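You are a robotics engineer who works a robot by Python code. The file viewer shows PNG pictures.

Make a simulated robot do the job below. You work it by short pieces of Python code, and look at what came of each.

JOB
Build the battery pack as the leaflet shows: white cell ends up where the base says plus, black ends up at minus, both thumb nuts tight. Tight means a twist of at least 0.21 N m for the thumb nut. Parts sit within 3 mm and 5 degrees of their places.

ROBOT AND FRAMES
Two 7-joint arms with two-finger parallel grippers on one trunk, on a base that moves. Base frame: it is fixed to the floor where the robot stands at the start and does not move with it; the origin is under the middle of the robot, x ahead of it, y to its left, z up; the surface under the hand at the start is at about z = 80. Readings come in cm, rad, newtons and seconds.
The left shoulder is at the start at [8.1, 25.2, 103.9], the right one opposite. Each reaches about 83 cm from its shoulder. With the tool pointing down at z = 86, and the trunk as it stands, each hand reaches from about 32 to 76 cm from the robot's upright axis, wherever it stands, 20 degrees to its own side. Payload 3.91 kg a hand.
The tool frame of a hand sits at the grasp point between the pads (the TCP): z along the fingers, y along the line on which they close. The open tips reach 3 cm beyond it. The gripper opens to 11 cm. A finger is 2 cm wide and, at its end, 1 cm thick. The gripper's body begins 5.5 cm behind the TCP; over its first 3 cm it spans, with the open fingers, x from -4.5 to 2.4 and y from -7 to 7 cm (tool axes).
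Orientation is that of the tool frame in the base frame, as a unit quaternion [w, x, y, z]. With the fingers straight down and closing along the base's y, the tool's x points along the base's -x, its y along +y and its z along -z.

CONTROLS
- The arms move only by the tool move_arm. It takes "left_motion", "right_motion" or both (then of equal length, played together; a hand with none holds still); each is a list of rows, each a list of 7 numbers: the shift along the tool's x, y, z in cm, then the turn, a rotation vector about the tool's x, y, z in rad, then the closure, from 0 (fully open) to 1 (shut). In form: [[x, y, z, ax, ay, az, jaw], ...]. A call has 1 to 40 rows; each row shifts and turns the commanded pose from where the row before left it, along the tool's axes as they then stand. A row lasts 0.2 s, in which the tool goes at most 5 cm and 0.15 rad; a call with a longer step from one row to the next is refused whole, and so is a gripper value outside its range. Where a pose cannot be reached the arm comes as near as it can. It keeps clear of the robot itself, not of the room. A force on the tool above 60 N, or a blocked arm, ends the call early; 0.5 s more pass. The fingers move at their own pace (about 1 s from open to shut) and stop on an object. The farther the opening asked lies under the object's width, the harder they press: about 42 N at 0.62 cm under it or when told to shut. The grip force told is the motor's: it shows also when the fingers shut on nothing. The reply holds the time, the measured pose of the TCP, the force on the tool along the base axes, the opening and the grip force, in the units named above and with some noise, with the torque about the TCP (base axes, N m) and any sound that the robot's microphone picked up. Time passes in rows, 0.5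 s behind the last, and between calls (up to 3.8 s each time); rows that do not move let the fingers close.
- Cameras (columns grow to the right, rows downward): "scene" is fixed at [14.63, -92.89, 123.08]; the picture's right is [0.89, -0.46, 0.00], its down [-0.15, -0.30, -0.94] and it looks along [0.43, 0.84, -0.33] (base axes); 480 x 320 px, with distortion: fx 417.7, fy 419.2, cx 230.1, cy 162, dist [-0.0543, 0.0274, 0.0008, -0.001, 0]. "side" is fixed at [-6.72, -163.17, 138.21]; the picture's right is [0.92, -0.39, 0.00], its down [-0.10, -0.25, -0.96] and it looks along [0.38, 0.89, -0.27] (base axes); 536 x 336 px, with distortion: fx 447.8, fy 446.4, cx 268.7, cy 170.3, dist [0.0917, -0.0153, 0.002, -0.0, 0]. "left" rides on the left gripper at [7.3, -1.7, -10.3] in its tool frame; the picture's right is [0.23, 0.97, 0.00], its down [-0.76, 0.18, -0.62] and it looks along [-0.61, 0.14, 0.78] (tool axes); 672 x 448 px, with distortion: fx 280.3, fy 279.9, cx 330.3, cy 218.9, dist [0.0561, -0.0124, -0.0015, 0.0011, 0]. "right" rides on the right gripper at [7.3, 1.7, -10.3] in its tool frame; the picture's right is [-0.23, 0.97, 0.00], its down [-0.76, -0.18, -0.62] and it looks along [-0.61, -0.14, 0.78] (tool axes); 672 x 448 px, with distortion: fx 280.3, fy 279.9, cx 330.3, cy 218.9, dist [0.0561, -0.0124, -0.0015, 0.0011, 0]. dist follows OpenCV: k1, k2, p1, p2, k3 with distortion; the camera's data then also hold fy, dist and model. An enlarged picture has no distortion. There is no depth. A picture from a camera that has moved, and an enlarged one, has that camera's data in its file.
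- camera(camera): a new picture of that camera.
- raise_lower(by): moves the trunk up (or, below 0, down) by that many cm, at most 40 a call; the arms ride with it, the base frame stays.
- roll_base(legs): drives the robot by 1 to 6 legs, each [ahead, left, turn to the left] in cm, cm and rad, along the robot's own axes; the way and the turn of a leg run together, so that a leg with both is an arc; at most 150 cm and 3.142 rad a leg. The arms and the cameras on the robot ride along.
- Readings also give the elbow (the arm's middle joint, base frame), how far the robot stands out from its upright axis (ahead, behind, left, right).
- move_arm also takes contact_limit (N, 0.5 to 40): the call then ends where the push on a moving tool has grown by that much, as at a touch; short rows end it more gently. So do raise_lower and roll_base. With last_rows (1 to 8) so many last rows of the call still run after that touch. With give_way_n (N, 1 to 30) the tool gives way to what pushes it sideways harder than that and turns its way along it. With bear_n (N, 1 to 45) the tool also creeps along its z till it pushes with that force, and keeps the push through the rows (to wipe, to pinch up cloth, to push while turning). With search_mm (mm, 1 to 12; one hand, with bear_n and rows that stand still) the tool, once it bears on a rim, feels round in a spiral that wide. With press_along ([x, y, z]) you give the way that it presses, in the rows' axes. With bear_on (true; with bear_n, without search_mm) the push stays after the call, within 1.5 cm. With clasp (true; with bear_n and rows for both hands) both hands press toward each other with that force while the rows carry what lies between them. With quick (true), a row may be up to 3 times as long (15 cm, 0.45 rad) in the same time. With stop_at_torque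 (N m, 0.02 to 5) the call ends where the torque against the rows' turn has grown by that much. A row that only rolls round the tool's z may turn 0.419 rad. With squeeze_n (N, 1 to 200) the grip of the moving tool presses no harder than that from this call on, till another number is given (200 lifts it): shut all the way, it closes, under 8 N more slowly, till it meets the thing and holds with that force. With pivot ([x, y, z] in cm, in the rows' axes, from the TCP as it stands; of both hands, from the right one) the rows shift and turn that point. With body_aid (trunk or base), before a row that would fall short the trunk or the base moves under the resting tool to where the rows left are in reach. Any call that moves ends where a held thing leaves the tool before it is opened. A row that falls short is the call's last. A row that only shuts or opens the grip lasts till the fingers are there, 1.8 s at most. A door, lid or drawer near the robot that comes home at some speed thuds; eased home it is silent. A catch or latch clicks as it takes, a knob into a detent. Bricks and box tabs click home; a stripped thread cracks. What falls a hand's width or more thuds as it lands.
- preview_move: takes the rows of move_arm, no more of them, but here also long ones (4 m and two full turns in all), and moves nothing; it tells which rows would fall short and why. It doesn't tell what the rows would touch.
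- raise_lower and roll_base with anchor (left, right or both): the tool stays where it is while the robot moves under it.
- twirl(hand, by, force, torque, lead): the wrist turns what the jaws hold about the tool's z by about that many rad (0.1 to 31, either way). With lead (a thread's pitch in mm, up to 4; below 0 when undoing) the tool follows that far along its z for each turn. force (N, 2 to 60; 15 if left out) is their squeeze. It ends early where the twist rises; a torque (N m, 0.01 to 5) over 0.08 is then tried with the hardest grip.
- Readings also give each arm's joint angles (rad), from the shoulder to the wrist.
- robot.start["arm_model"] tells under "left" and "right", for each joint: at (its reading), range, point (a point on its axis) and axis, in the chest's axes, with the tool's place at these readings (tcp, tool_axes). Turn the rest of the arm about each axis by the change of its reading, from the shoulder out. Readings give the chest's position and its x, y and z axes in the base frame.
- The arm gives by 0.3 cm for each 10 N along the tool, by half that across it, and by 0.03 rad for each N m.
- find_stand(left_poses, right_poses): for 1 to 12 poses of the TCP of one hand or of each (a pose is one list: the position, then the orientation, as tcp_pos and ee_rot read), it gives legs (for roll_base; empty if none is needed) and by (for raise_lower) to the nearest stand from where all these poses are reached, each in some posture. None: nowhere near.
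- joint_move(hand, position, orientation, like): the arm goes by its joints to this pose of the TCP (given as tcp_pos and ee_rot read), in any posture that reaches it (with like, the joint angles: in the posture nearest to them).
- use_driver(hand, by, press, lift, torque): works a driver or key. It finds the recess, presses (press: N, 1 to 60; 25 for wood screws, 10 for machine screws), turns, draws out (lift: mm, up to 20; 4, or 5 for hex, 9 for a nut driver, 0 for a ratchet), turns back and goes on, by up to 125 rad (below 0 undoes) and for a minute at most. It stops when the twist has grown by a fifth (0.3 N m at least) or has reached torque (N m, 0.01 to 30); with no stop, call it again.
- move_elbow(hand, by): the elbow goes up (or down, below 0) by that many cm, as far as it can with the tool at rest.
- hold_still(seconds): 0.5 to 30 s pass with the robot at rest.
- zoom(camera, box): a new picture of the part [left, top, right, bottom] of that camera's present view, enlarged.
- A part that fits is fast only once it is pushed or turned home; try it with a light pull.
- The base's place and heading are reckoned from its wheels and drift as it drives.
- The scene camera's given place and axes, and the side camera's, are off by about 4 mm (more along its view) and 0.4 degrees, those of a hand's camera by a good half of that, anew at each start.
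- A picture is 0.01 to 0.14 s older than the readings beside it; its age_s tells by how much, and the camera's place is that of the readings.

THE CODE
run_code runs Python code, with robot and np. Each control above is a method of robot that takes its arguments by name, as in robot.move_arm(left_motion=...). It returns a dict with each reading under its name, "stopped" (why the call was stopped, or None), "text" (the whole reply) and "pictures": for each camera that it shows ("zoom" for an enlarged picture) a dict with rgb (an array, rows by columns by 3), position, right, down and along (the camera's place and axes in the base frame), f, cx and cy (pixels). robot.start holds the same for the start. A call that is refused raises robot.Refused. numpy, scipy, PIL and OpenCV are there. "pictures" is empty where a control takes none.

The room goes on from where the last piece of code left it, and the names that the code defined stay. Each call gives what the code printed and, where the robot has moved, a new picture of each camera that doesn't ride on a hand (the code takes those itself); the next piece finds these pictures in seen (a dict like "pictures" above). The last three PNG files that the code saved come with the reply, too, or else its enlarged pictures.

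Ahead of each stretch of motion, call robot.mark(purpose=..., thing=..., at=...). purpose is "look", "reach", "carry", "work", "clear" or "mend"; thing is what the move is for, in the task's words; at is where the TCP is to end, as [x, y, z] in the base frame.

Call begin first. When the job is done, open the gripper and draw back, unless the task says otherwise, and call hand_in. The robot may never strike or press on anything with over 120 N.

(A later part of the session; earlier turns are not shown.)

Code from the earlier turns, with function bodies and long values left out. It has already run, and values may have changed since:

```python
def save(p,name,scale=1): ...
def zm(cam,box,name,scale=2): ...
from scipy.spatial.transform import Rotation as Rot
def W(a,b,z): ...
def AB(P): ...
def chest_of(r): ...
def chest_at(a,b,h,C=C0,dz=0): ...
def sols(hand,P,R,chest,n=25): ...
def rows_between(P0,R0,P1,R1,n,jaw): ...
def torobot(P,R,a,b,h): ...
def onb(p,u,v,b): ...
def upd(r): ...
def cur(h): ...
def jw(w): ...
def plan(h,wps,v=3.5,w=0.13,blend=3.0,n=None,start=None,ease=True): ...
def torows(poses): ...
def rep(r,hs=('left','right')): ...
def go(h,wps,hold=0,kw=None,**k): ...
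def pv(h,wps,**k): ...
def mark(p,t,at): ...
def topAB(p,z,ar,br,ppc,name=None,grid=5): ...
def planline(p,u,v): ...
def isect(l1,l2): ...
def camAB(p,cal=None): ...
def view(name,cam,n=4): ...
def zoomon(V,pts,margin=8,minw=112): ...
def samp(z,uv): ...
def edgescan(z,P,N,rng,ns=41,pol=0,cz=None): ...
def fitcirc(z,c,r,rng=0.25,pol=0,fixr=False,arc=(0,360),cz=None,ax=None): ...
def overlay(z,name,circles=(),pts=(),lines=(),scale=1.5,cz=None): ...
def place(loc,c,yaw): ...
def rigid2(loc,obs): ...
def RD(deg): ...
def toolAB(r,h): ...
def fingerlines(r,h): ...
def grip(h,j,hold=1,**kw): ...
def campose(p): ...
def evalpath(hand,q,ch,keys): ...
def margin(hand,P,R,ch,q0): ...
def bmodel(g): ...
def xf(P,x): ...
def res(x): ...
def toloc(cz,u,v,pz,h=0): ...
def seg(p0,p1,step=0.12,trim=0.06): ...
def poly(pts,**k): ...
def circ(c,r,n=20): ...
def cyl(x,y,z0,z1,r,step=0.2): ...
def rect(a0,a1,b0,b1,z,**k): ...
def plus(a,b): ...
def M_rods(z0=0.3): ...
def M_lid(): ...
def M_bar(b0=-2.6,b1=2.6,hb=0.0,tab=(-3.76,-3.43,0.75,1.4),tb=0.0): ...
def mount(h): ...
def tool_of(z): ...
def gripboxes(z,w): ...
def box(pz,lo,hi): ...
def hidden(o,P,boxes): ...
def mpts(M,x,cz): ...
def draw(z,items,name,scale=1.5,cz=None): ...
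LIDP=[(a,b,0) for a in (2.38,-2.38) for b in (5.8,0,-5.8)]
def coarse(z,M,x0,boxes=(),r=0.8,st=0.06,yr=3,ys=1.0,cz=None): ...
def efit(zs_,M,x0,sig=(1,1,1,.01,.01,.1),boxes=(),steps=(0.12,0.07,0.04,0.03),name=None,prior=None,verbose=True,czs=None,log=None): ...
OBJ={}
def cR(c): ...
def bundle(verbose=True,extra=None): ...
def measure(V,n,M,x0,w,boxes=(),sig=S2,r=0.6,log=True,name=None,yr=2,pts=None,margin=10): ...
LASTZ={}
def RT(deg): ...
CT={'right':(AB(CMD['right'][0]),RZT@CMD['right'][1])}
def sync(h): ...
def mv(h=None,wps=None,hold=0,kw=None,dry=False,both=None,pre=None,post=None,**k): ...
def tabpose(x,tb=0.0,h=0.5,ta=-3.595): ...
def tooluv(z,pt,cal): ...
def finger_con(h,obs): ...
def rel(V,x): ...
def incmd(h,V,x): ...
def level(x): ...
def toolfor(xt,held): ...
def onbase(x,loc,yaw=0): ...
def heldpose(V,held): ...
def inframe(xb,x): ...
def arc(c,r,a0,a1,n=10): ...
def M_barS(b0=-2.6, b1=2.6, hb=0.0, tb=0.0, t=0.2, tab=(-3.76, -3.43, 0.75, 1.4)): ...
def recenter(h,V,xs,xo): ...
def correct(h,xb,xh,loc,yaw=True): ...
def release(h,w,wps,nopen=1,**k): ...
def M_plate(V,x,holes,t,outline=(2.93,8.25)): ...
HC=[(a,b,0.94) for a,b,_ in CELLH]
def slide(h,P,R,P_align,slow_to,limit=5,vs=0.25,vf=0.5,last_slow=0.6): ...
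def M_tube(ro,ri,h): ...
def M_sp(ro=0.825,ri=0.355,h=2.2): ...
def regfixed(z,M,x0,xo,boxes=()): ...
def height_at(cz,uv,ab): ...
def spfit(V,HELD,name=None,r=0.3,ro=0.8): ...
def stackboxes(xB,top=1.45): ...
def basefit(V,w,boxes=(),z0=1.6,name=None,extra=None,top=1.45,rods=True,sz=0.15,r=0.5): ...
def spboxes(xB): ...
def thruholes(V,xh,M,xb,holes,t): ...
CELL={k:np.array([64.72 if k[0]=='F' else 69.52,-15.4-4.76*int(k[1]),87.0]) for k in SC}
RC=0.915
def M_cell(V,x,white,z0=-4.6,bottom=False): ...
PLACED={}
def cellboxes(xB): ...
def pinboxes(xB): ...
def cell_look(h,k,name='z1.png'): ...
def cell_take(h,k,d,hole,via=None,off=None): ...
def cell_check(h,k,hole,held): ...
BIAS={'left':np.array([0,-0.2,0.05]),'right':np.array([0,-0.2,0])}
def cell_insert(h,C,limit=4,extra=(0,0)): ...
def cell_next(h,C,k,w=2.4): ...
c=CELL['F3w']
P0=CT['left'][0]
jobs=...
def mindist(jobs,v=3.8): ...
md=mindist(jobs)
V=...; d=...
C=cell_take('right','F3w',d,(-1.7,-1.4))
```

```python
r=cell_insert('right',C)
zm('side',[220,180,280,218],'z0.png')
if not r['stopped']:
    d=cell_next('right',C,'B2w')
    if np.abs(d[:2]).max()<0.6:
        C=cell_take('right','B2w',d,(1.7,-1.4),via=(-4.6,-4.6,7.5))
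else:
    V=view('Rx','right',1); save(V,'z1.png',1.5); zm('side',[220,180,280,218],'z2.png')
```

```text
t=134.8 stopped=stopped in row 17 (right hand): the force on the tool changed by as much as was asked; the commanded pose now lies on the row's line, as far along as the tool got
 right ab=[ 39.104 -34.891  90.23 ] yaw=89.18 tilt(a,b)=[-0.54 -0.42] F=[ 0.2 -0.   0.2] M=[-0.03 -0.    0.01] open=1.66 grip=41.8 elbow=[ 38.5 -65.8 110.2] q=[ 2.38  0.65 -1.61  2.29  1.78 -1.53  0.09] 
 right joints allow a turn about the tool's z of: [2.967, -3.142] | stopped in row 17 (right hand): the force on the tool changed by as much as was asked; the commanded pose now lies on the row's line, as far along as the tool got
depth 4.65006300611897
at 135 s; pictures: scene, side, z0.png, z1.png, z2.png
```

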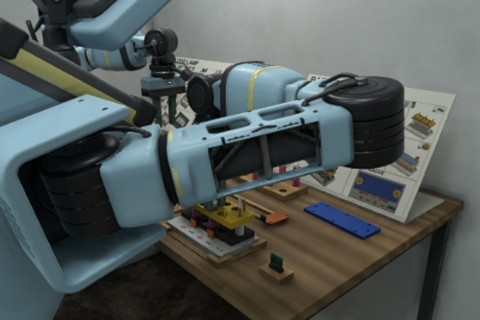

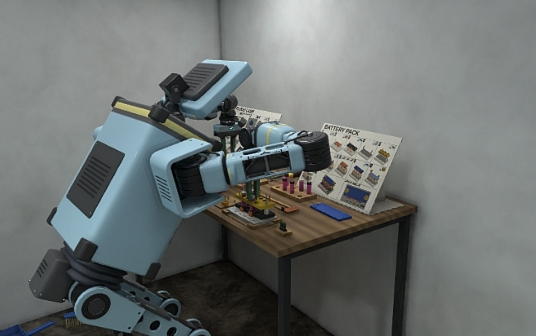

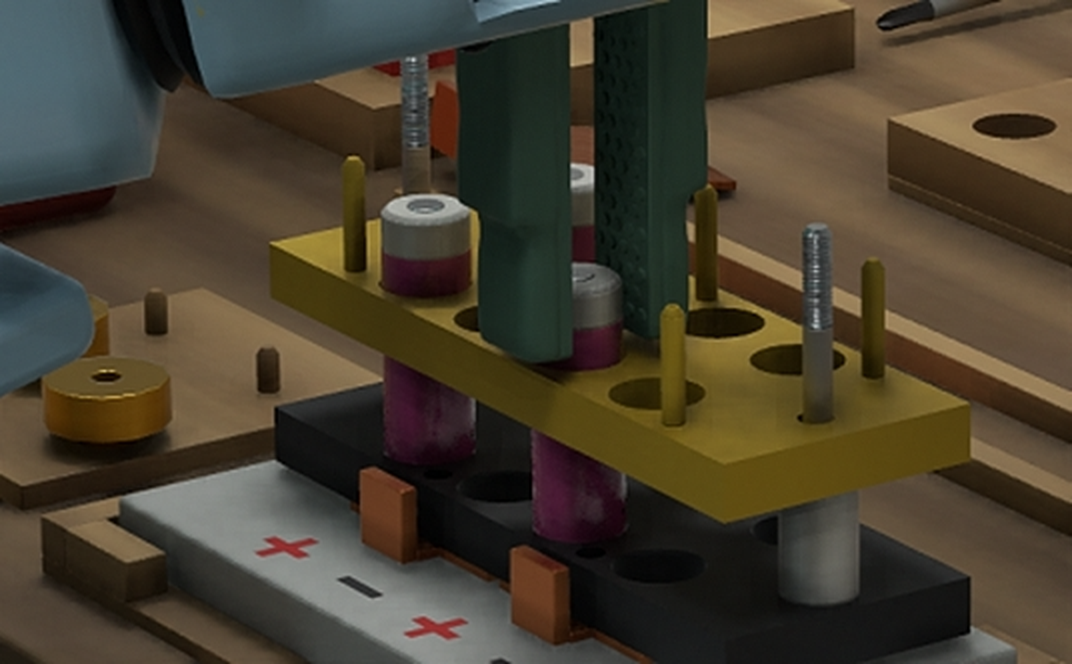

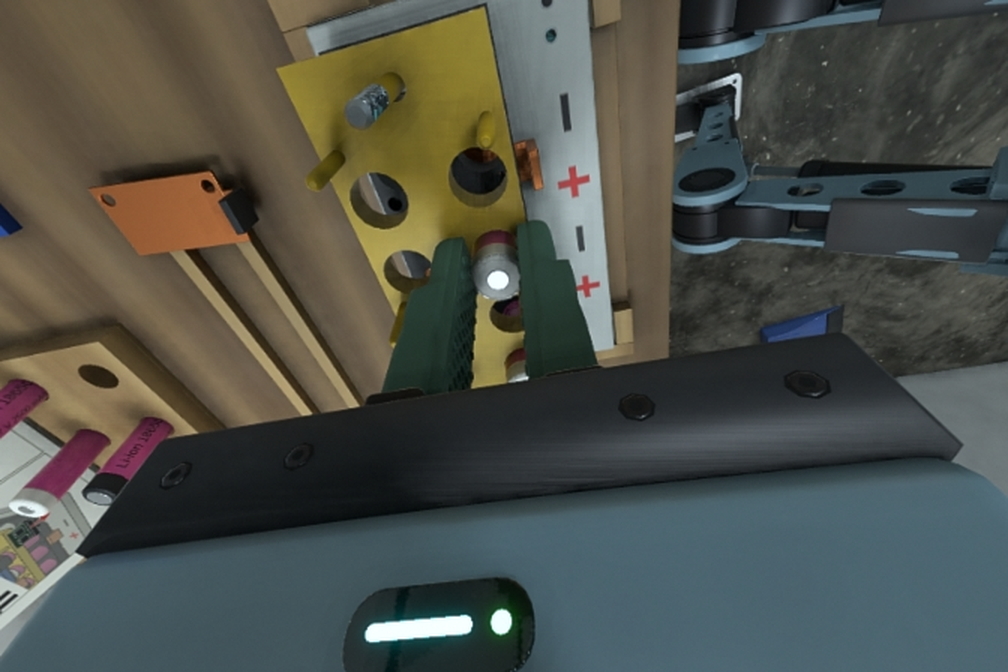

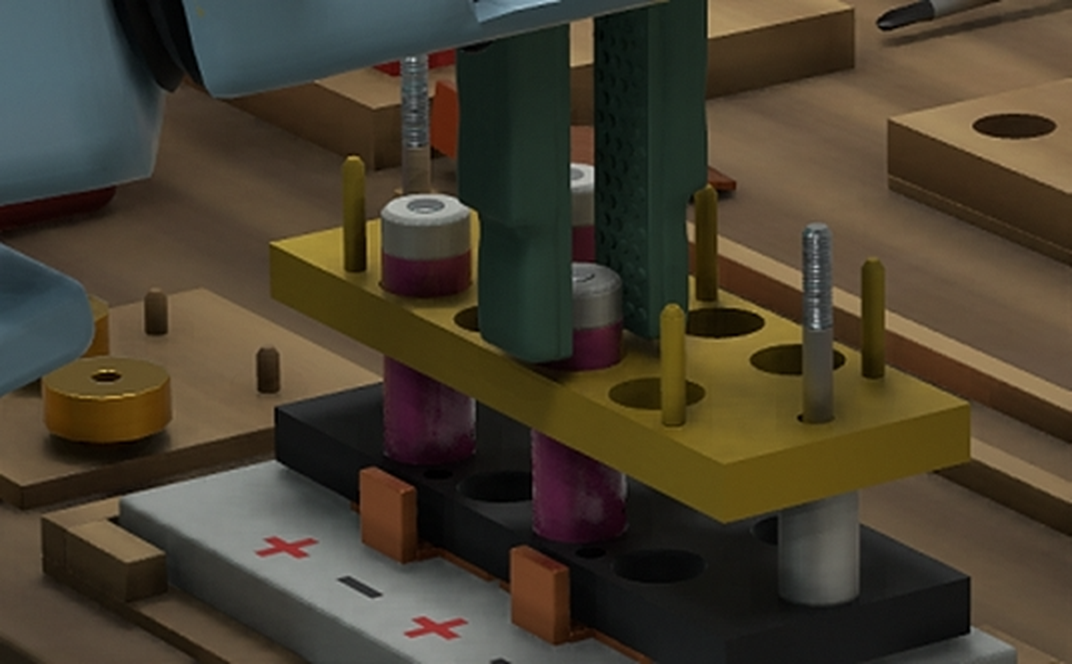

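```python
d=cell_next('right',C,'B2w')
if np.abs(d[:2]).max()<0.6:
    C=cell_take('right','B2w',d,(1.7,-1.4),via=(-4.6,-4.6,7.5))
```

```text
t=136.1 stopped=None
 right ab=[ 38.947 -34.947  93.32 ] yaw=89.18 tilt(a,b)=[-0.7 -0.4] F=[0.6 0.5 0.9] M=[-0.02 -0.01  0.02] open=2.39 grip=0.1 elbow=[ 38.2 -65.8 111.5] q=[ 2.43  0.65 -1.55  2.26  1.87 -1.58  0.08] 
 right joints allow a turn about the tool's z of: [3.142, -3.142]
t=138.7 stopped=None
 right ab=[ 69.478 -25.041  91.01 ] yaw=89.91 tilt(a,b)=[-0.04 -0.32] F=[-0.2  0.9 -0.3] M=[-0.01  0.01  0.02] open=3.17 grip=0.0 elbow=[ 43.1 -40.6 107.6] q=[ 2.27 -0.13 -1.6   0.49  1.66 -1.65 -0.93] 
 right joints allow a turn about the tool's z of: [3.84, -2.094]
 fit pos [ 69.668 -24.977  87.003] rot [-0.1   0.12 -0.  ] n 130 inl 127 sd [0.01  0.029 0.058] [0.47 0.2  0.06]
cell from tool [ 0.111 -0.071 -4.121]
t=140.1 stopped=None
 right ab=[ 69.397 -25.258  88.76 ] yaw=89.91 tilt(a,b)=[ 0.05 -0.25] F=[-0.6 -0.1 -0.1] M=[-0.02  0.03  0.  ] open=1.70 grip=42.2 elbow=[ 43.  -41.1 106.3] q=[ 2.23 -0.11 -1.6   0.53  1.64 -1.62 -0.92] 
 right joints allow a turn about the tool's z of: [3.84, -2.094]
t=143.1 stopped=None
 right ab=[ 42.135 -35.231  95.54 ] yaw=89.34 tilt(a,b)=[-0.02 -0.16] F=[ 0.1 -0.2 -0.3] M=[-0.01 -0.01  0.01] open=1.70 grip=41.7 elbow=[ 37.8 -65.6 112.3] q=[ 2.47  0.64 -1.54  2.15  1.89 -1.62 -0.03] 
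 right joints allow a turn about the tool's z of: [3.142, -2.967]
[-0.13   0.062  0.084]
 fit pos [ 42.186 -34.808  93.767] rot [-0.3  -0.12  0.  ] n 138 inl 127 sd [0.011 0.023 0.042] [0.19 0.13 0.06]
in hand [-0.137  0.041  1.863]
 fit pos [ 40.689 -33.211  86.841] rot [-0.04 -0.03 -0.73] n 190 inl 162 sd [0.007 0.01  0.03 ] [0.15 0.16 0.09]
bottom from hole [-0.169 -0.213  0.424] tilt [-0.26 -0.09]
at 143 s; pictures: scene, side, z1.png, z2.png, z3.png
```

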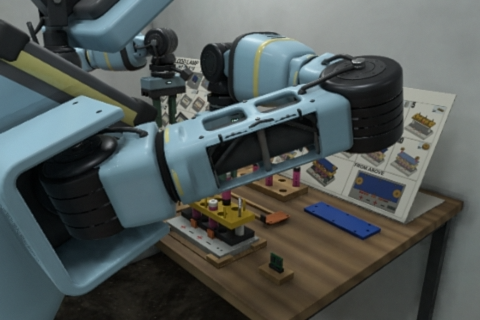

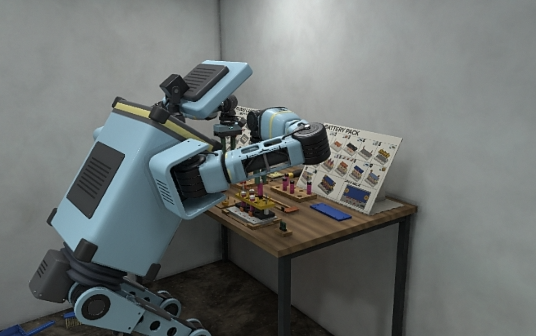

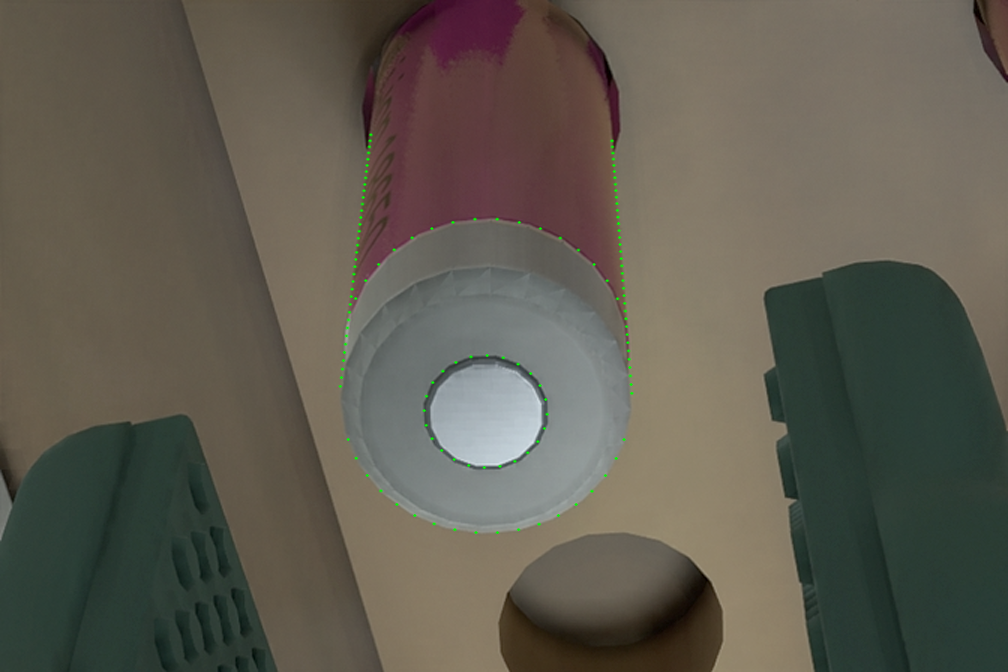

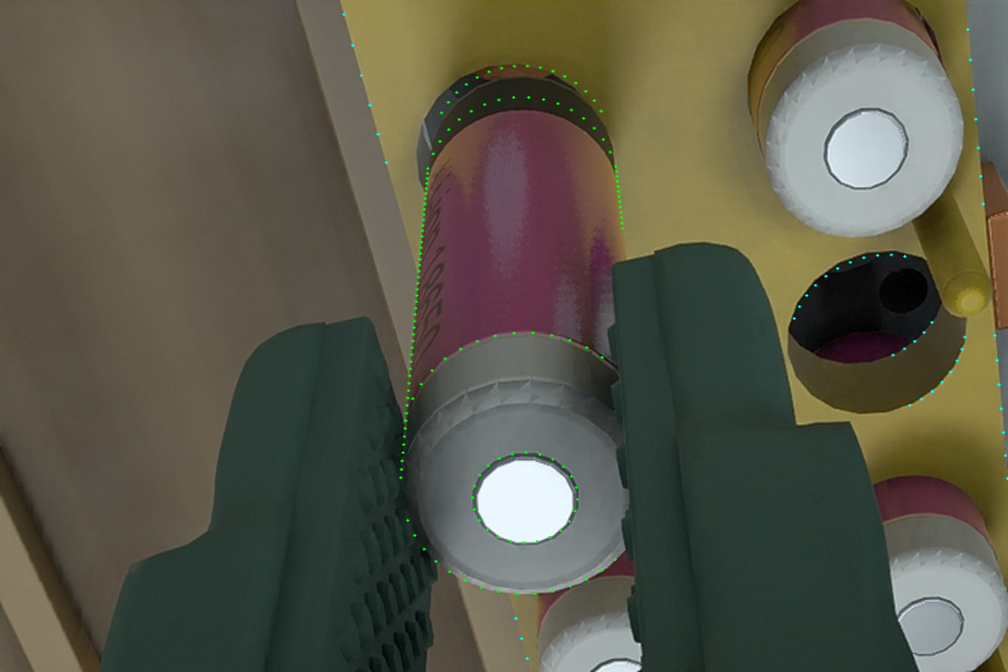

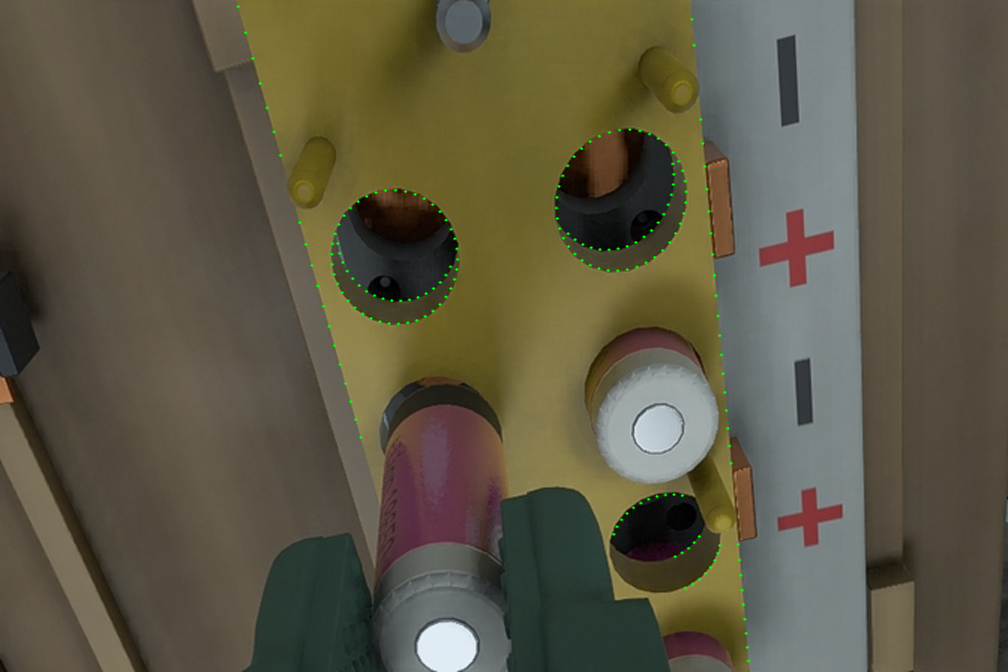

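```python
BAND={True:5.40,False:5.6}; USEBOT={True:False,False:True}
def M_cell(V,x,white,z0=-4.6,bottom=False):
    o=Rot.from_rotvec(x[3:6]).inv().apply(camAB(V)['position']-x[:3]); az=np.degrees(np.arctan2(o[1],o[0]))
    L=[cyl(0,0,z0,-0.25,RC,0.12),circ((0,0,0.0),0.38 if white else 0.575,24),arc((0,0,-0.09),RC-0.02,az+105,az+255,18),arc((0,0,-0.8 if white else -0.97),RC,az-65,az+65,16)]
    if bottom:
        L+=[arc((0,0,-BAND[white]),RC,az-65,az+65,24)]
        if USEBOT[white]: L+=[arc((0,0,-6.41),RC-0.02,az-60,az+60,16)]
    return np.vstack(L)
C=cell_check('right','B2w',(1.7,-1.4),(np.array([-0.15,0,1.8]),Rot.from_euler('y',-0.012).as_matrix()@RT(90).T))
```

```text
[-0.13   0.062  0.084]
 fit pos [ 42.184 -34.81   93.766] rot [ 0.45 -0.32 -0.  ] n 137 inl 134 sd [0.011 0.024 0.042] [0.17 0.13 0.06]
in hand [-0.135  0.043  1.864]
 fit pos [ 40.689 -33.211  86.842] rot [-0.04 -0.03 -0.73] n 190 inl 162 sd [0.007 0.01  0.03 ] [0.15 0.16 0.09]
bottom from hole [-0.149 -0.128  0.422] tilt [ 0.5  -0.28]
at 143 s; pictures: z2.png, z3.png
```

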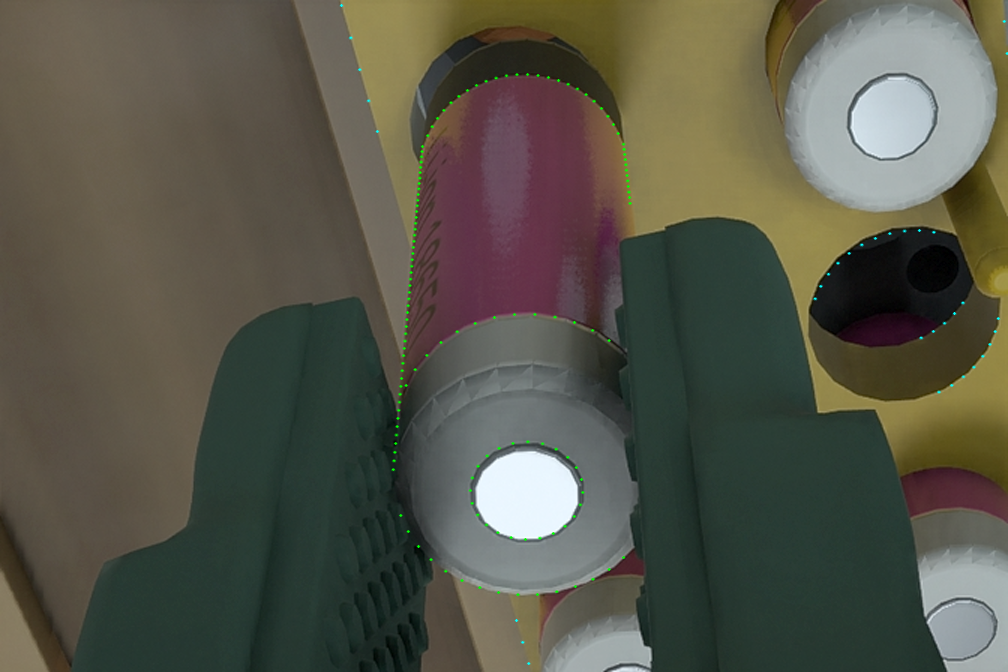

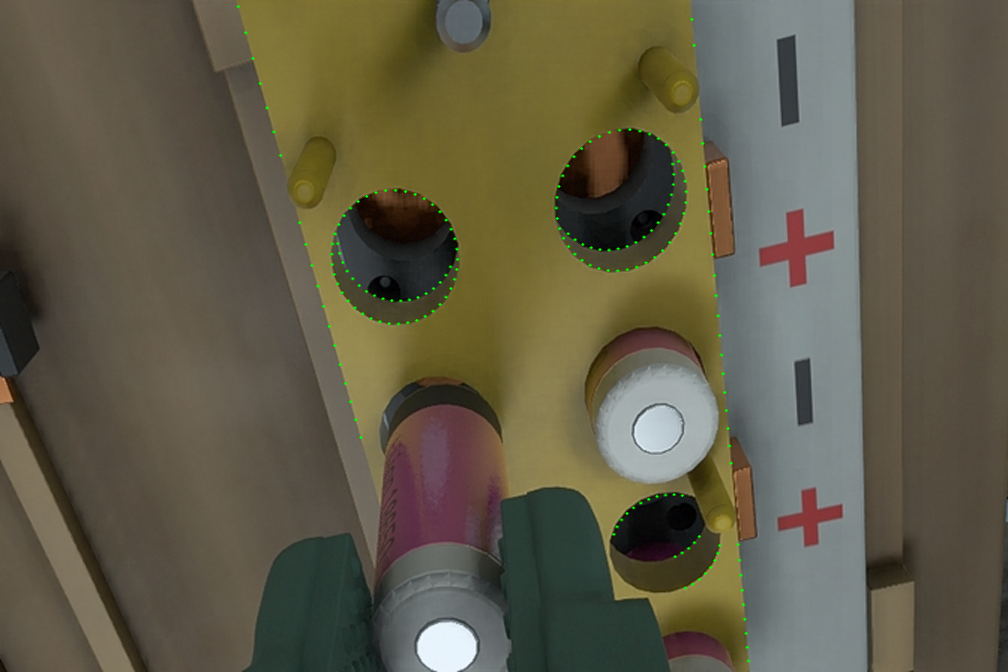

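```python
def cell_insert(h,C,limit=4,extra=(0,0)):
    o,tl=C['o'],C['tl']; P0,R0=CT[h]; Rc=Rot.from_rotvec(np.radians(np.r_[-0.6*tl[:2],0])).as_matrix(); arm=np.array([0,0,8.2])
    P1=P0-np.r_[o[:2],0]+np.r_[extra,0]+(Rc@arm-arm); R1=Rc@R0; zb=P0[2]-o[2]
    ps=plan(h,[(np.r_[P1[:2],zb+0.3],R1,None)],start=CT[h],n=2,ease=False)
    for dz,v in ((-0.45,0.25),(-3.3,0.5),(-4.0,0.25),(-4.68,0.35)):
        ps+=plan(h,[(np.r_[P1[:2],zb+dz],None,None)],start=ps[-1][:2],v=v,ease=False)[1:]
    r=upd(robot.move_arm(**{h+'_motion':torows(ps)},contact_limit=limit)); CT[h]=ps[-1][:2]; C['zb']=zb
    if r['stopped']: sync(h)
    rep(r,(h,)); dep=zb-AB(r[h+'_tcp_pos'])[2]; print('depth',dep); C['ok']=dep>4.35; return r
r=cell_insert('right',C)
if C['ok']:
    d=cell_next('right',C,'F2k')
    if np.abs(d[:2]).max()<0.6:
        C=cell_take('right','F2k',d,(-1.7,-4.2))
else:
    V=view('Rx','right',1); save(V,'z1.png',1.5); zm('side',[220,180,280,218],'z2.png')
```

```text
t=146.7 stopped=None
 right ab=[ 42.282 -35.039  90.37 ] yaw=89.34 tilt(a,b)=[-0.02 -0.16] F=[ 0.6  0.7 -0.4] M=[-0.02 -0.01  0.  ] open=1.70 grip=42.2 elbow=[ 38.9 -65.5 109.5] q=[ 2.37  0.64 -1.6   2.18  1.76 -1.56 -0.01] 
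 right joints allow a turn about the tool's z of: [3.142, -2.967]
depth 4.755138553769484
t=148.0 stopped=None
 right ab=[ 42.357 -34.892  93.51 ] yaw=89.34 tilt(a,b)=[ 0.05 -0.25] F=[-0.9 -0.5 -0.1] M=[ 0.01 -0.01 -0.01] open=2.35 grip=0.1 elbow=[ 38.5 -65.4 111.6] q=[ 2.41  0.64 -1.57  2.16  1.83 -1.59 -0.02] 
 right joints allow a turn about the tool's z of: [3.142, -2.967]
t=150.3 stopped=None
 right ab=[ 64.467 -25.095  91.3  ] yaw=89.91 tilt(a,b)=[ 0.12 -0.34] F=[-0.2  1.2  0.4] M=[-0.01  0.03 -0.01] open=3.18 grip=0.1 elbow=[ 43.8 -47.7 108.4] q=[ 2.31  0.08 -1.64  1.    1.72 -1.61 -0.64] 
 right joints allow a turn about the tool's z of: [3.665, -2.269]
 fit pos [ 64.821 -24.812  86.925] rot [-0.35  0.04  0.  ] n 130 inl 128 sd [0.012 0.032 0.063] [0.49 0.22 0.06]
cell from tool [ 0.203  0.008 -4.23 ]
t=152.2 stopped=None
 right ab=[ 64.826 -24.962  88.63 ] yaw=89.91 tilt(a,b)=[ 0.14 -0.18] F=[ 0.4 -0.2  0.7] M=[ 0.06  0.02 -0.02] open=1.69 grip=42.2 elbow=[ 43.8 -47.8 107.3] q=[ 2.27  0.08 -1.64  1.    1.69 -1.58 -0.64] 
 right joints allow a turn about the tool's z of: [3.665, -2.269]
t=155.3 stopped=None
 right ab=[ 38.715 -37.818  95.52 ] yaw=89.09 tilt(a,b)=[-0.02 -0.16] F=[-0.5  0.  -1.2] M=[ 0.01 -0.    0.02] open=1.69 grip=41.4 elbow=[ 36.3 -68.6 112.1] q=[ 2.47  0.74 -1.52  2.29  1.92 -1.62  0.02] 
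 right joints allow a turn about the tool's z of: [3.142, -3.142]
[-0.066  0.001 -0.046]
 fit pos [ 38.835 -37.633  93.724] rot [ 0.26 -0.08  0.  ] n 156 inl 146 sd [0.011 0.024 0.043] [0.15 0.13 0.06]
in hand [0.02  0.028 1.777]
 fit pos [ 40.694 -33.292  86.879] rot [-0.   -0.03 -0.76] n 110 inl 109 sd [0.014 0.01  0.032] [0.16 0.17 0.14]
bottom from hole [-0.091 -0.136  0.345] tilt [ 0.27 -0.06]
at 155 s; pictures: scene, side, z1.png, z2.png, z3.png
```

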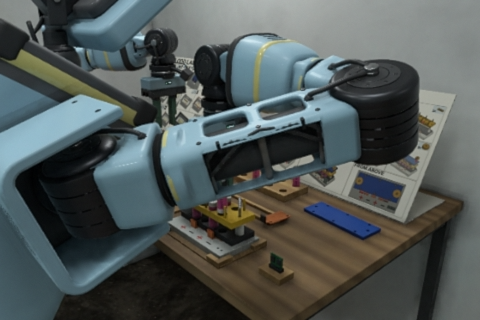

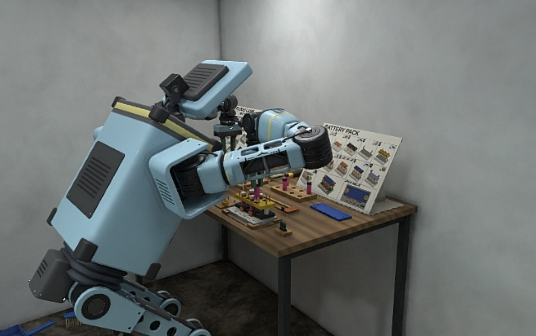

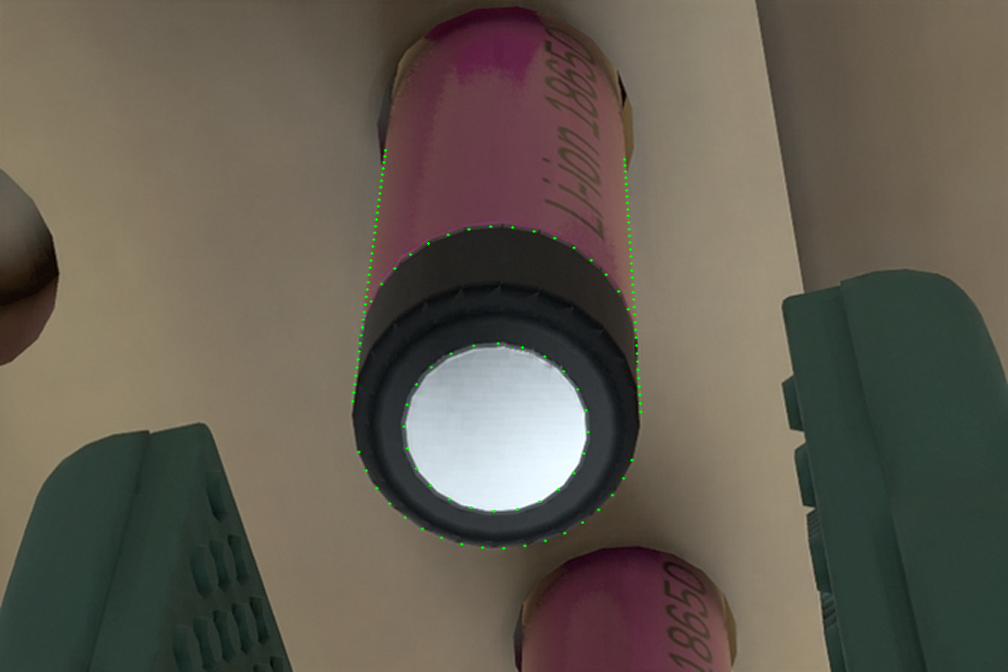

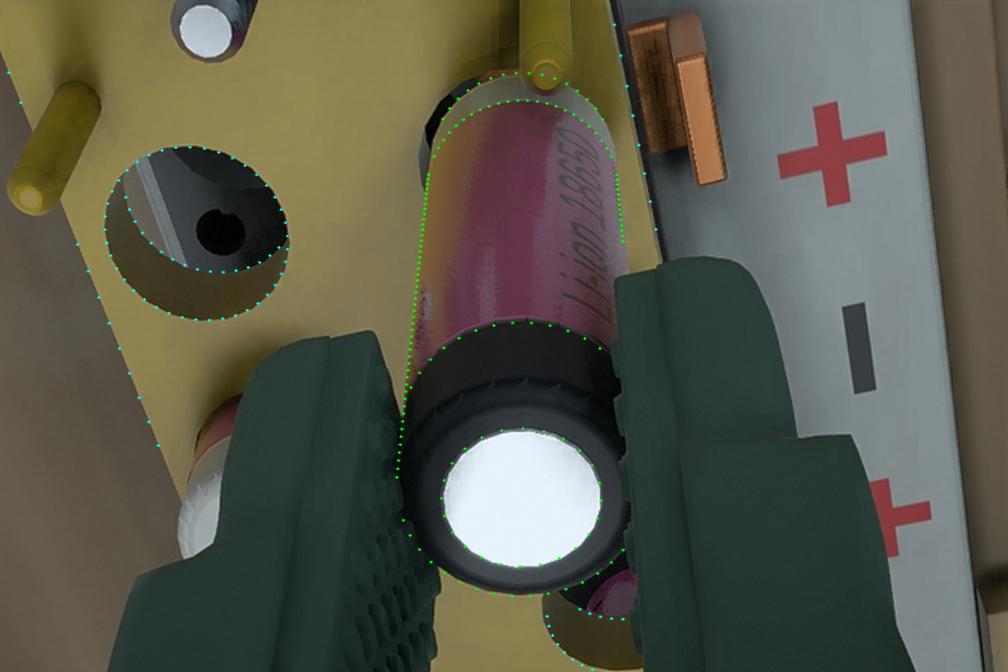

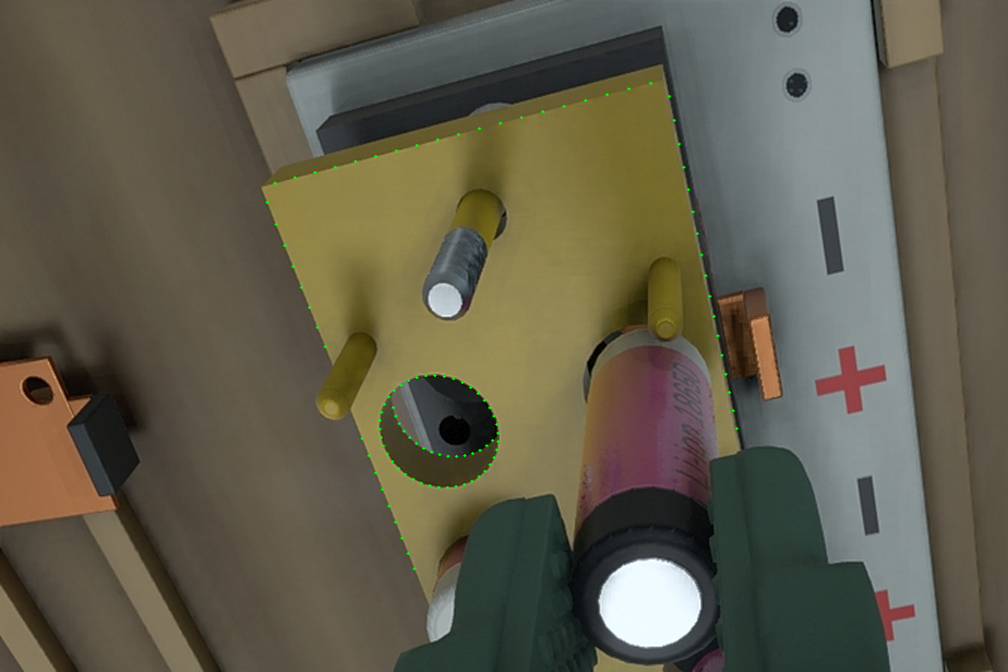

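```python
BIAS['right']=np.array([0.12,-0.07,0.15])
r=cell_insert('right',C)
if C['ok']:
    d=cell_next('right',C,'B3k')
    if np.abs(d[:2]).max()<0.6:
        C=cell_take('right','B3k',d,(1.7,-4.2),via=(-5,-1.5,7.5))
else:
    V=view('Rx','right',1); save(V,'z1.png',1.5); zm('side',[220,180,280,218],'z2.png')
```

```text
t=158.8 stopped=None
 right ab=[ 38.862 -37.626  90.6  ] yaw=89.18 tilt(a,b)=[-0.11 -0.23] F=[ 0.5 -0.  -0.7] M=[ 0.05  0.01 -0.03] open=1.69 grip=42.1 elbow=[ 36.7 -68.2 109.4] q=[ 2.39  0.74 -1.6   2.33  1.78 -1.55  0.04] 
 right joints allow a turn about the tool's z of: [2.967, -2.967]
depth 4.601611337019278
t=160.4 stopped=None
 right ab=[ 38.935 -37.53   93.77 ] yaw=89.18 tilt(a,b)=[-0.02 -0.16] F=[ 0.3 -0.5 -0.8] M=[ 0.01 -0.02  0.  ] open=2.40 grip=0.0 elbow=[ 36.4 -68.1 111.3] q=[ 2.44  0.74 -1.54  2.31  1.87 -1.6   0.03] 
 right joints allow a turn about the tool's z of: [3.142, -3.142]
t=163.2 stopped=None
 right ab=[ 69.423 -29.944  91.16 ] yaw=89.91 tilt(a,b)=[ 0.14 -0.18] F=[-1.   0.4  0.3] M=[ 0.01 -0.01  0.01] open=3.16 grip=0.0 elbow=[ 43.7 -47.3 108. ] q=[ 2.29  0.06 -1.64  0.74  1.7  -1.63 -0.88] 
 right joints allow a turn about the tool's z of: [3.84, -2.094]
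 fit pos [ 69.571 -29.648  87.035] rot [-0.44  0.12  0.  ] n 130 inl 128 sd [0.01  0.031 0.06 ] [0.49 0.21 0.06]
cell from tool [ 0.069  0.067 -4.203]
t=164.7 stopped=None
 right ab=[ 69.477 -29.803  88.52 ] yaw=89.91 tilt(a,b)=[ 0.14 -0.18] F=[0.9 0.4 1.4] M=[-0.04 -0.03 -0.02] open=1.71 grip=41.9 elbow=[ 43.9 -47.2 106.7] q=[ 2.25  0.07 -1.64  0.76  1.67 -1.59 -0.87] 
 right joints allow a turn about the tool's z of: [3.84, -2.094]
t=167.5 stopped=None
 right ab=[ 42.254 -37.65   95.66 ] yaw=89.34 tilt(a,b)=[-0.11 -0.23] F=[-0.6  0.4 -0.5] M=[ 0.02 -0.04  0.01] open=1.71 grip=41.8 elbow=[ 36.6 -68.  111.9] q=[ 2.45  0.72 -1.53  2.18  1.88 -1.64 -0.08] 
 right joints allow a turn about the tool's z of: [3.142, -2.967]
[-0.088 -0.126  0.204]
 fit pos [ 42.329 -37.677  94.037] rot [-0.15 -0.32  0.  ] n 152 inl 147 sd [0.011 0.024 0.043] [0.15 0.13 0.06]
in hand [0.023 0.029 1.864]
 fit pos [ 40.765 -33.512  86.968] rot [-0.01  0.   -0.66] n 53 inl 49 sd [0.021 0.011 0.046] [0.16 0.17 0.18]
bottom from hole [-0.05   0.037  0.569] tilt [-0.14 -0.33]
at 168 s; pictures: scene, side, z1.png, z2.png, z3.png
```

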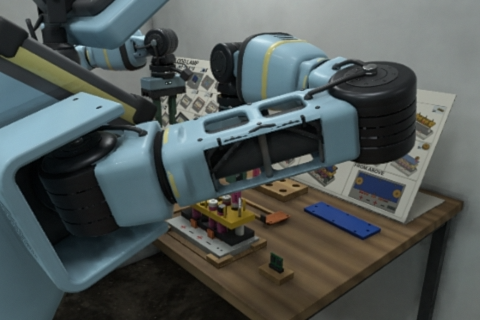

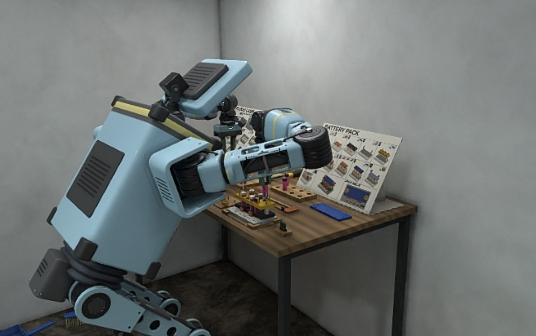

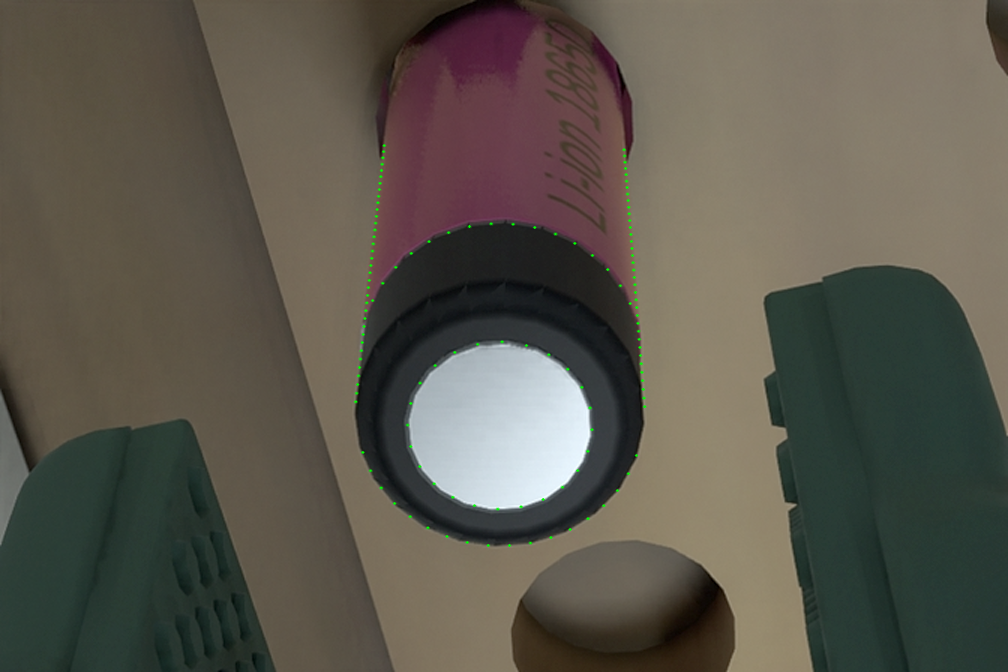

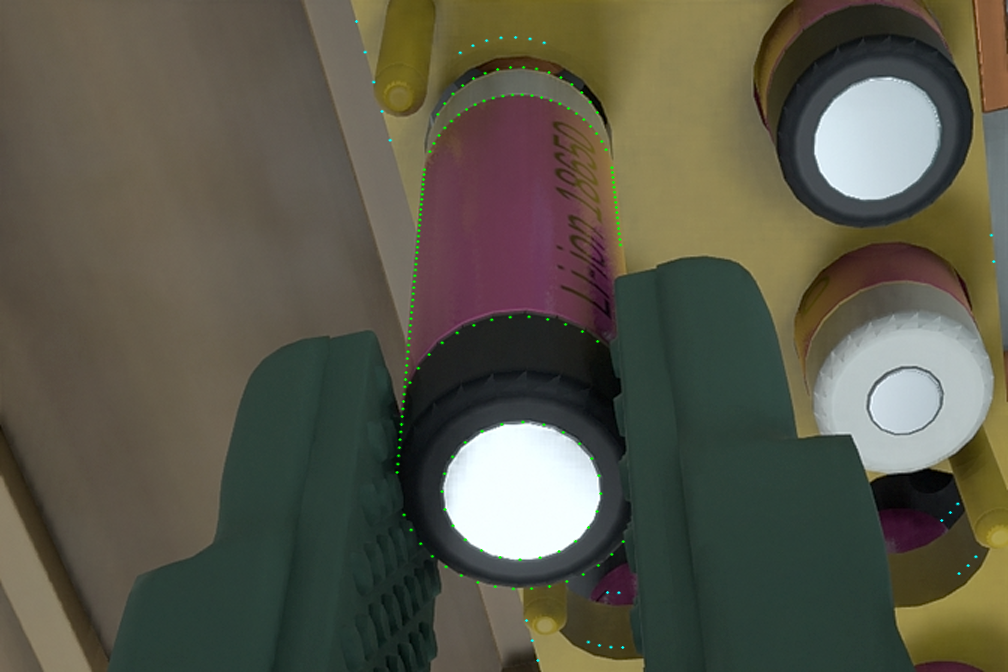

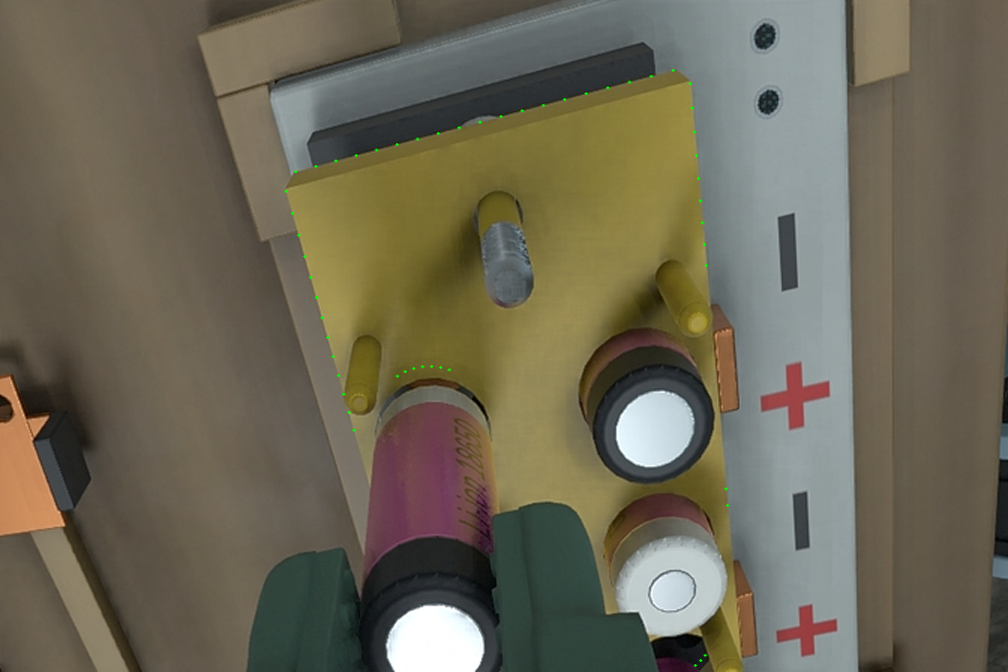

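```python
def cylbox(x,r,z0,z1,c=(0,0)):
    out=[]
    for a in (0,30,60):
        xx=onbase(x,(c[0],c[1],0),np.radians(a)); out.append((xx,a))
    return [box(onbase(x,(c[0],c[1],0),np.radians(a)),(-r*0.966,-r*0.26,z0),(r*0.966,r*0.26,z1)) for a in range(0,180,30)]
def M_ypins(): return np.vstack([cyl(a,b,0.2,2.0,0.24,0.15) for a,b,_ in LIDP]+[arc((a,b,0),0.24,200,340,6) for a,b,_ in LIDP])
def yellow_model(V,xy):
    return np.vstack([M_plate(V,xy,[c for c in HC if (c[0],c[1]) not in PLACED],1.2),seg((-2.93,-8.25,-1.2),(2.93,-8.25,-1.2),0.3),M_ypins()])
def cell_check(h,k,hole,held):
    V=view('%s_%s_h'%(h[0],k),h,1); Pt,Rt=tool_of(V); xB=OBJ['base']; x0=heldpose(V,held); x0[5]=0; print(Pt-CT[h][0])
    xh=measure(V,'held',M_cell(V,x0,k[2]=='w',z0=-6.2,bottom=True),x0,1.9,sig=(1,.03,.15,.02,.02,.001),yr=0,r=0.25,log=False); print('in hand',rel(V,xh)[0])
    bx=gripboxes(V,1.9)+cylbox(xh,1.0,-6.45,0.05)+[b_ for c in PLACED for b_ in cylbox(xB,1.15,5,6.75,c)]; xy=onbase(xB,(0,0,5.0))
    My=yellow_model(V,xy)
    z=zoomon(V,[onbase(xy,(a,hole[1]+b,0))[:3] for a in (3.2,-3.2) for b in (-4.5,3.5)])
    xy=efit(z,My,coarse(z,My,xy,bx,r=0.6,yr=0,st=0.04),(1,1,.15,.003,.003,.01),bx,prior=xy)
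    o=inframe(xy,onbase(xh,(0,0,-6.5)))[0]-[hole[0],hole[1],0]; tl=inframe(xy,xh)[1]
    print('bottom from hole',o,'tilt',tl[:2].round(2))
    draw(LASTZ['held'],[(M_cell(V,xh,k[2]=='w',z0=-6.2,bottom=True),xh,gripboxes(V,1.9)),(My,xy,bx)],'z2.png'); draw(z,[(My,xy,bx)],'z3.png')
    return dict(o=o,tl=tl,xy=xy,xh=xh,V=V,k=k,hole=hole)
C=cell_check('right','B3k',(1.7,-4.2),(np.array([0,0,1.8]),RT(90).T))
```

```text
[-0.088 -0.126  0.204]
 fit pos [ 42.33  -37.672  94.028] rot [-0.15 -0.35  0.  ] n 154 inl 146 sd [0.011 0.025 0.044] [0.16 0.13 0.06]
in hand [0.018 0.028 1.873]
 fit pos [ 40.767 -33.33   86.971] rot [-0.06  0.03 -0.65] n 160 inl 133 sd [0.008 0.008 0.037] [0.15 0.15 0.09]
bottom from hole [-0.049 -0.14   0.553] tilt [-0.08 -0.38]
at 168 s; pictures: z2.png, z3.png
```

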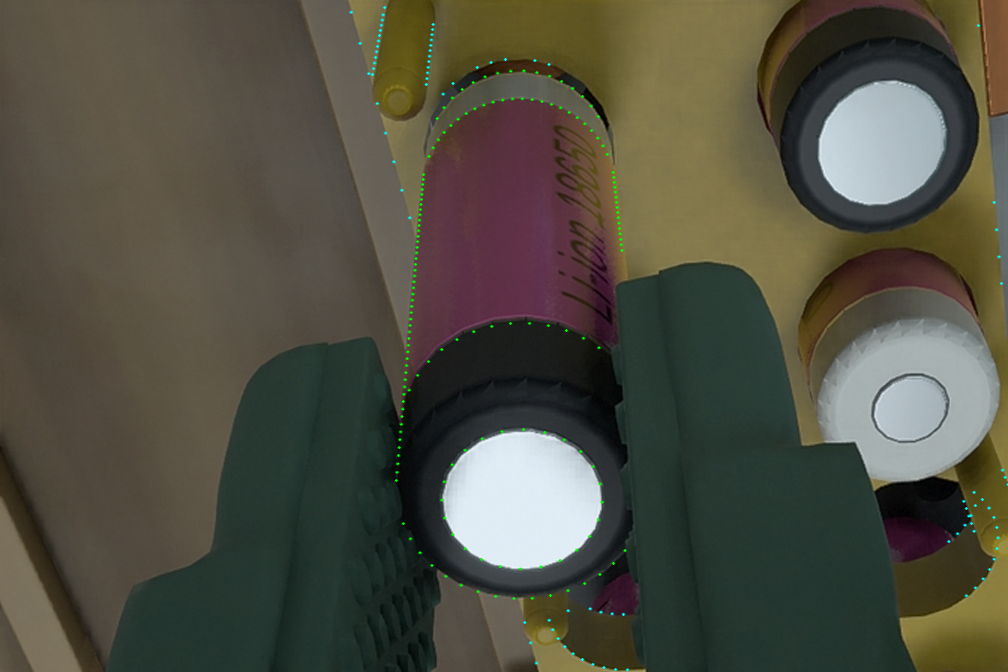

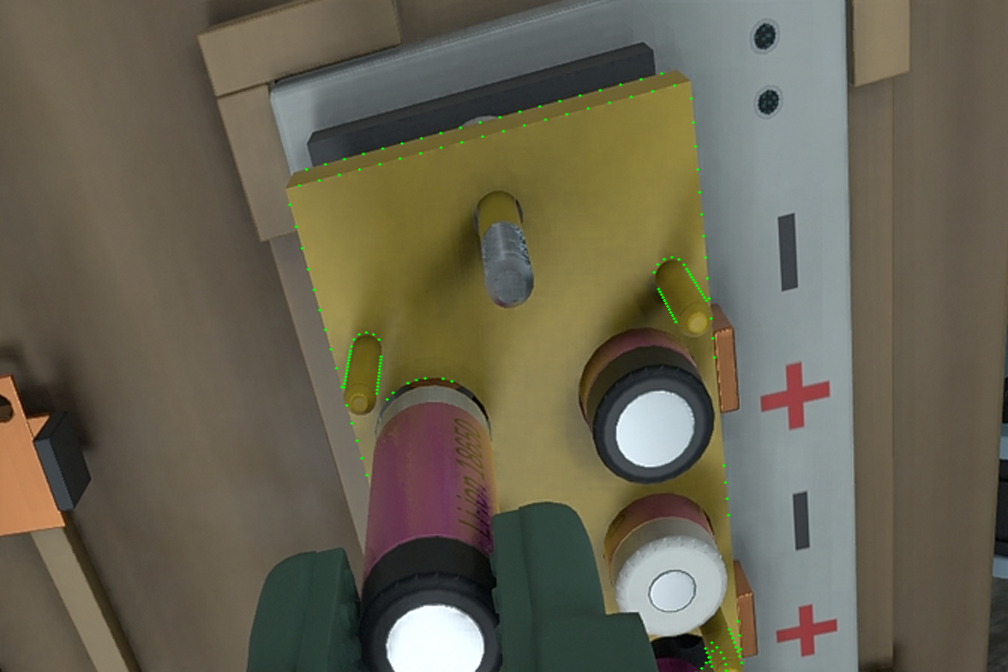

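```python
r=cell_insert('right',C)
if C['ok']:
    cell_next('right',C,None)
    c=CELL['F1k']; P0=CT['right'][0]
    jobs={'right':[((48,P0[1]-1,95.5),None,None),((57,-54,103),RT(90),jw(2.4))],'left':[(c+[0,2,7.5],RT(90),jw(3.2)),(c+[0,0,4.2],None,None)]}
    md=mindist(jobs); print(md); mv(both=jobs,dry=True,v=3.8)
    mark('reach','black-end cell',W(*(c+[0,0,1.7])))
    r=mv(both=jobs,v=3.8)
    d=cell_look('left','F1k')
    zm('side',[220,180,280,218],'z2.png')
else:
    V=view('Rx','right',1); save(V,'z1.png',1.5); zm('side',[220,180,280,218],'z2.png')
```

```text
t=171.1 stopped=None
 right ab=[ 42.439 -37.467  90.51 ] yaw=89.34 tilt(a,b)=[-0.11 -0.23] F=[ 0.3 -0.3 -0.4] M=[-0.   -0.02  0.02] open=1.71 grip=42.0 elbow=[ 37.3 -67.6 109.5] q=[ 2.37  0.72 -1.61  2.22  1.76 -1.56 -0.06] 
 right joints allow a turn about the tool's z of: [3.142, -2.967]
depth 4.634001318044469
t=172.3 stopped=None
 right ab=[ 42.293 -37.526  93.71 ] yaw=89.34 tilt(a,b)=[-0.11 -0.23] F=[-0.3 -0.7 -0.1] M=[ 0.    0.01 -0.04] open=2.39 grip=0.1 elbow=[ 36.7 -67.7 110.8] q=[ 2.42  0.72 -1.56  2.19  1.84 -1.61 -0.07] 
 right joints allow a turn about the tool's z of: [3.142, -2.967]
[41.0, 39.0, 37.0, 36.0, 35.0, 35.0, 35.0, 34.0, 35.0, 35.0]
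9 every row is in reach
t=174.6 stopped=None
 right ab=[ 56.808 -54.137 103.12 ] yaw=89.91 tilt(a,b)=[-0.11 -0.23] F=[ 0.7 -0.4  0.1] M=[0.02 0.01 0.01] open=2.39 grip=0.2 elbow=[ 33.9 -71.2 111.8] q=[ 2.52  0.86 -1.53  1.55  1.8  -1.88 -0.83]
 left ab=[ 64.632 -20.156  91.53 ] yaw=89.91 tilt(a,b)=[0. 0.] F=[-0.7 -0.8  0.3] M=[-0.03 -0.    0.04] open=3.19 grip=0.0 elbow=[ 43.4   2.  107.9] q=[ 2.29  0.08 -1.58  0.98 -1.47  1.65 -0.67] 
 left joints allow a turn about the tool's z of: [2.269, -3.665] | right joints allow a turn about the tool's z of: [3.84, -2.094]
 fit pos [ 64.894 -20.225  86.951] rot [-0.12 -0.35  0.  ] n 130 inl 123 sd [0.01  0.031 0.061] [0.5  0.2  0.06]
cell from tool [ 0.151 -0.128 -4.459]
at 175 s; pictures: scene, side, z1.png, z2.png
```

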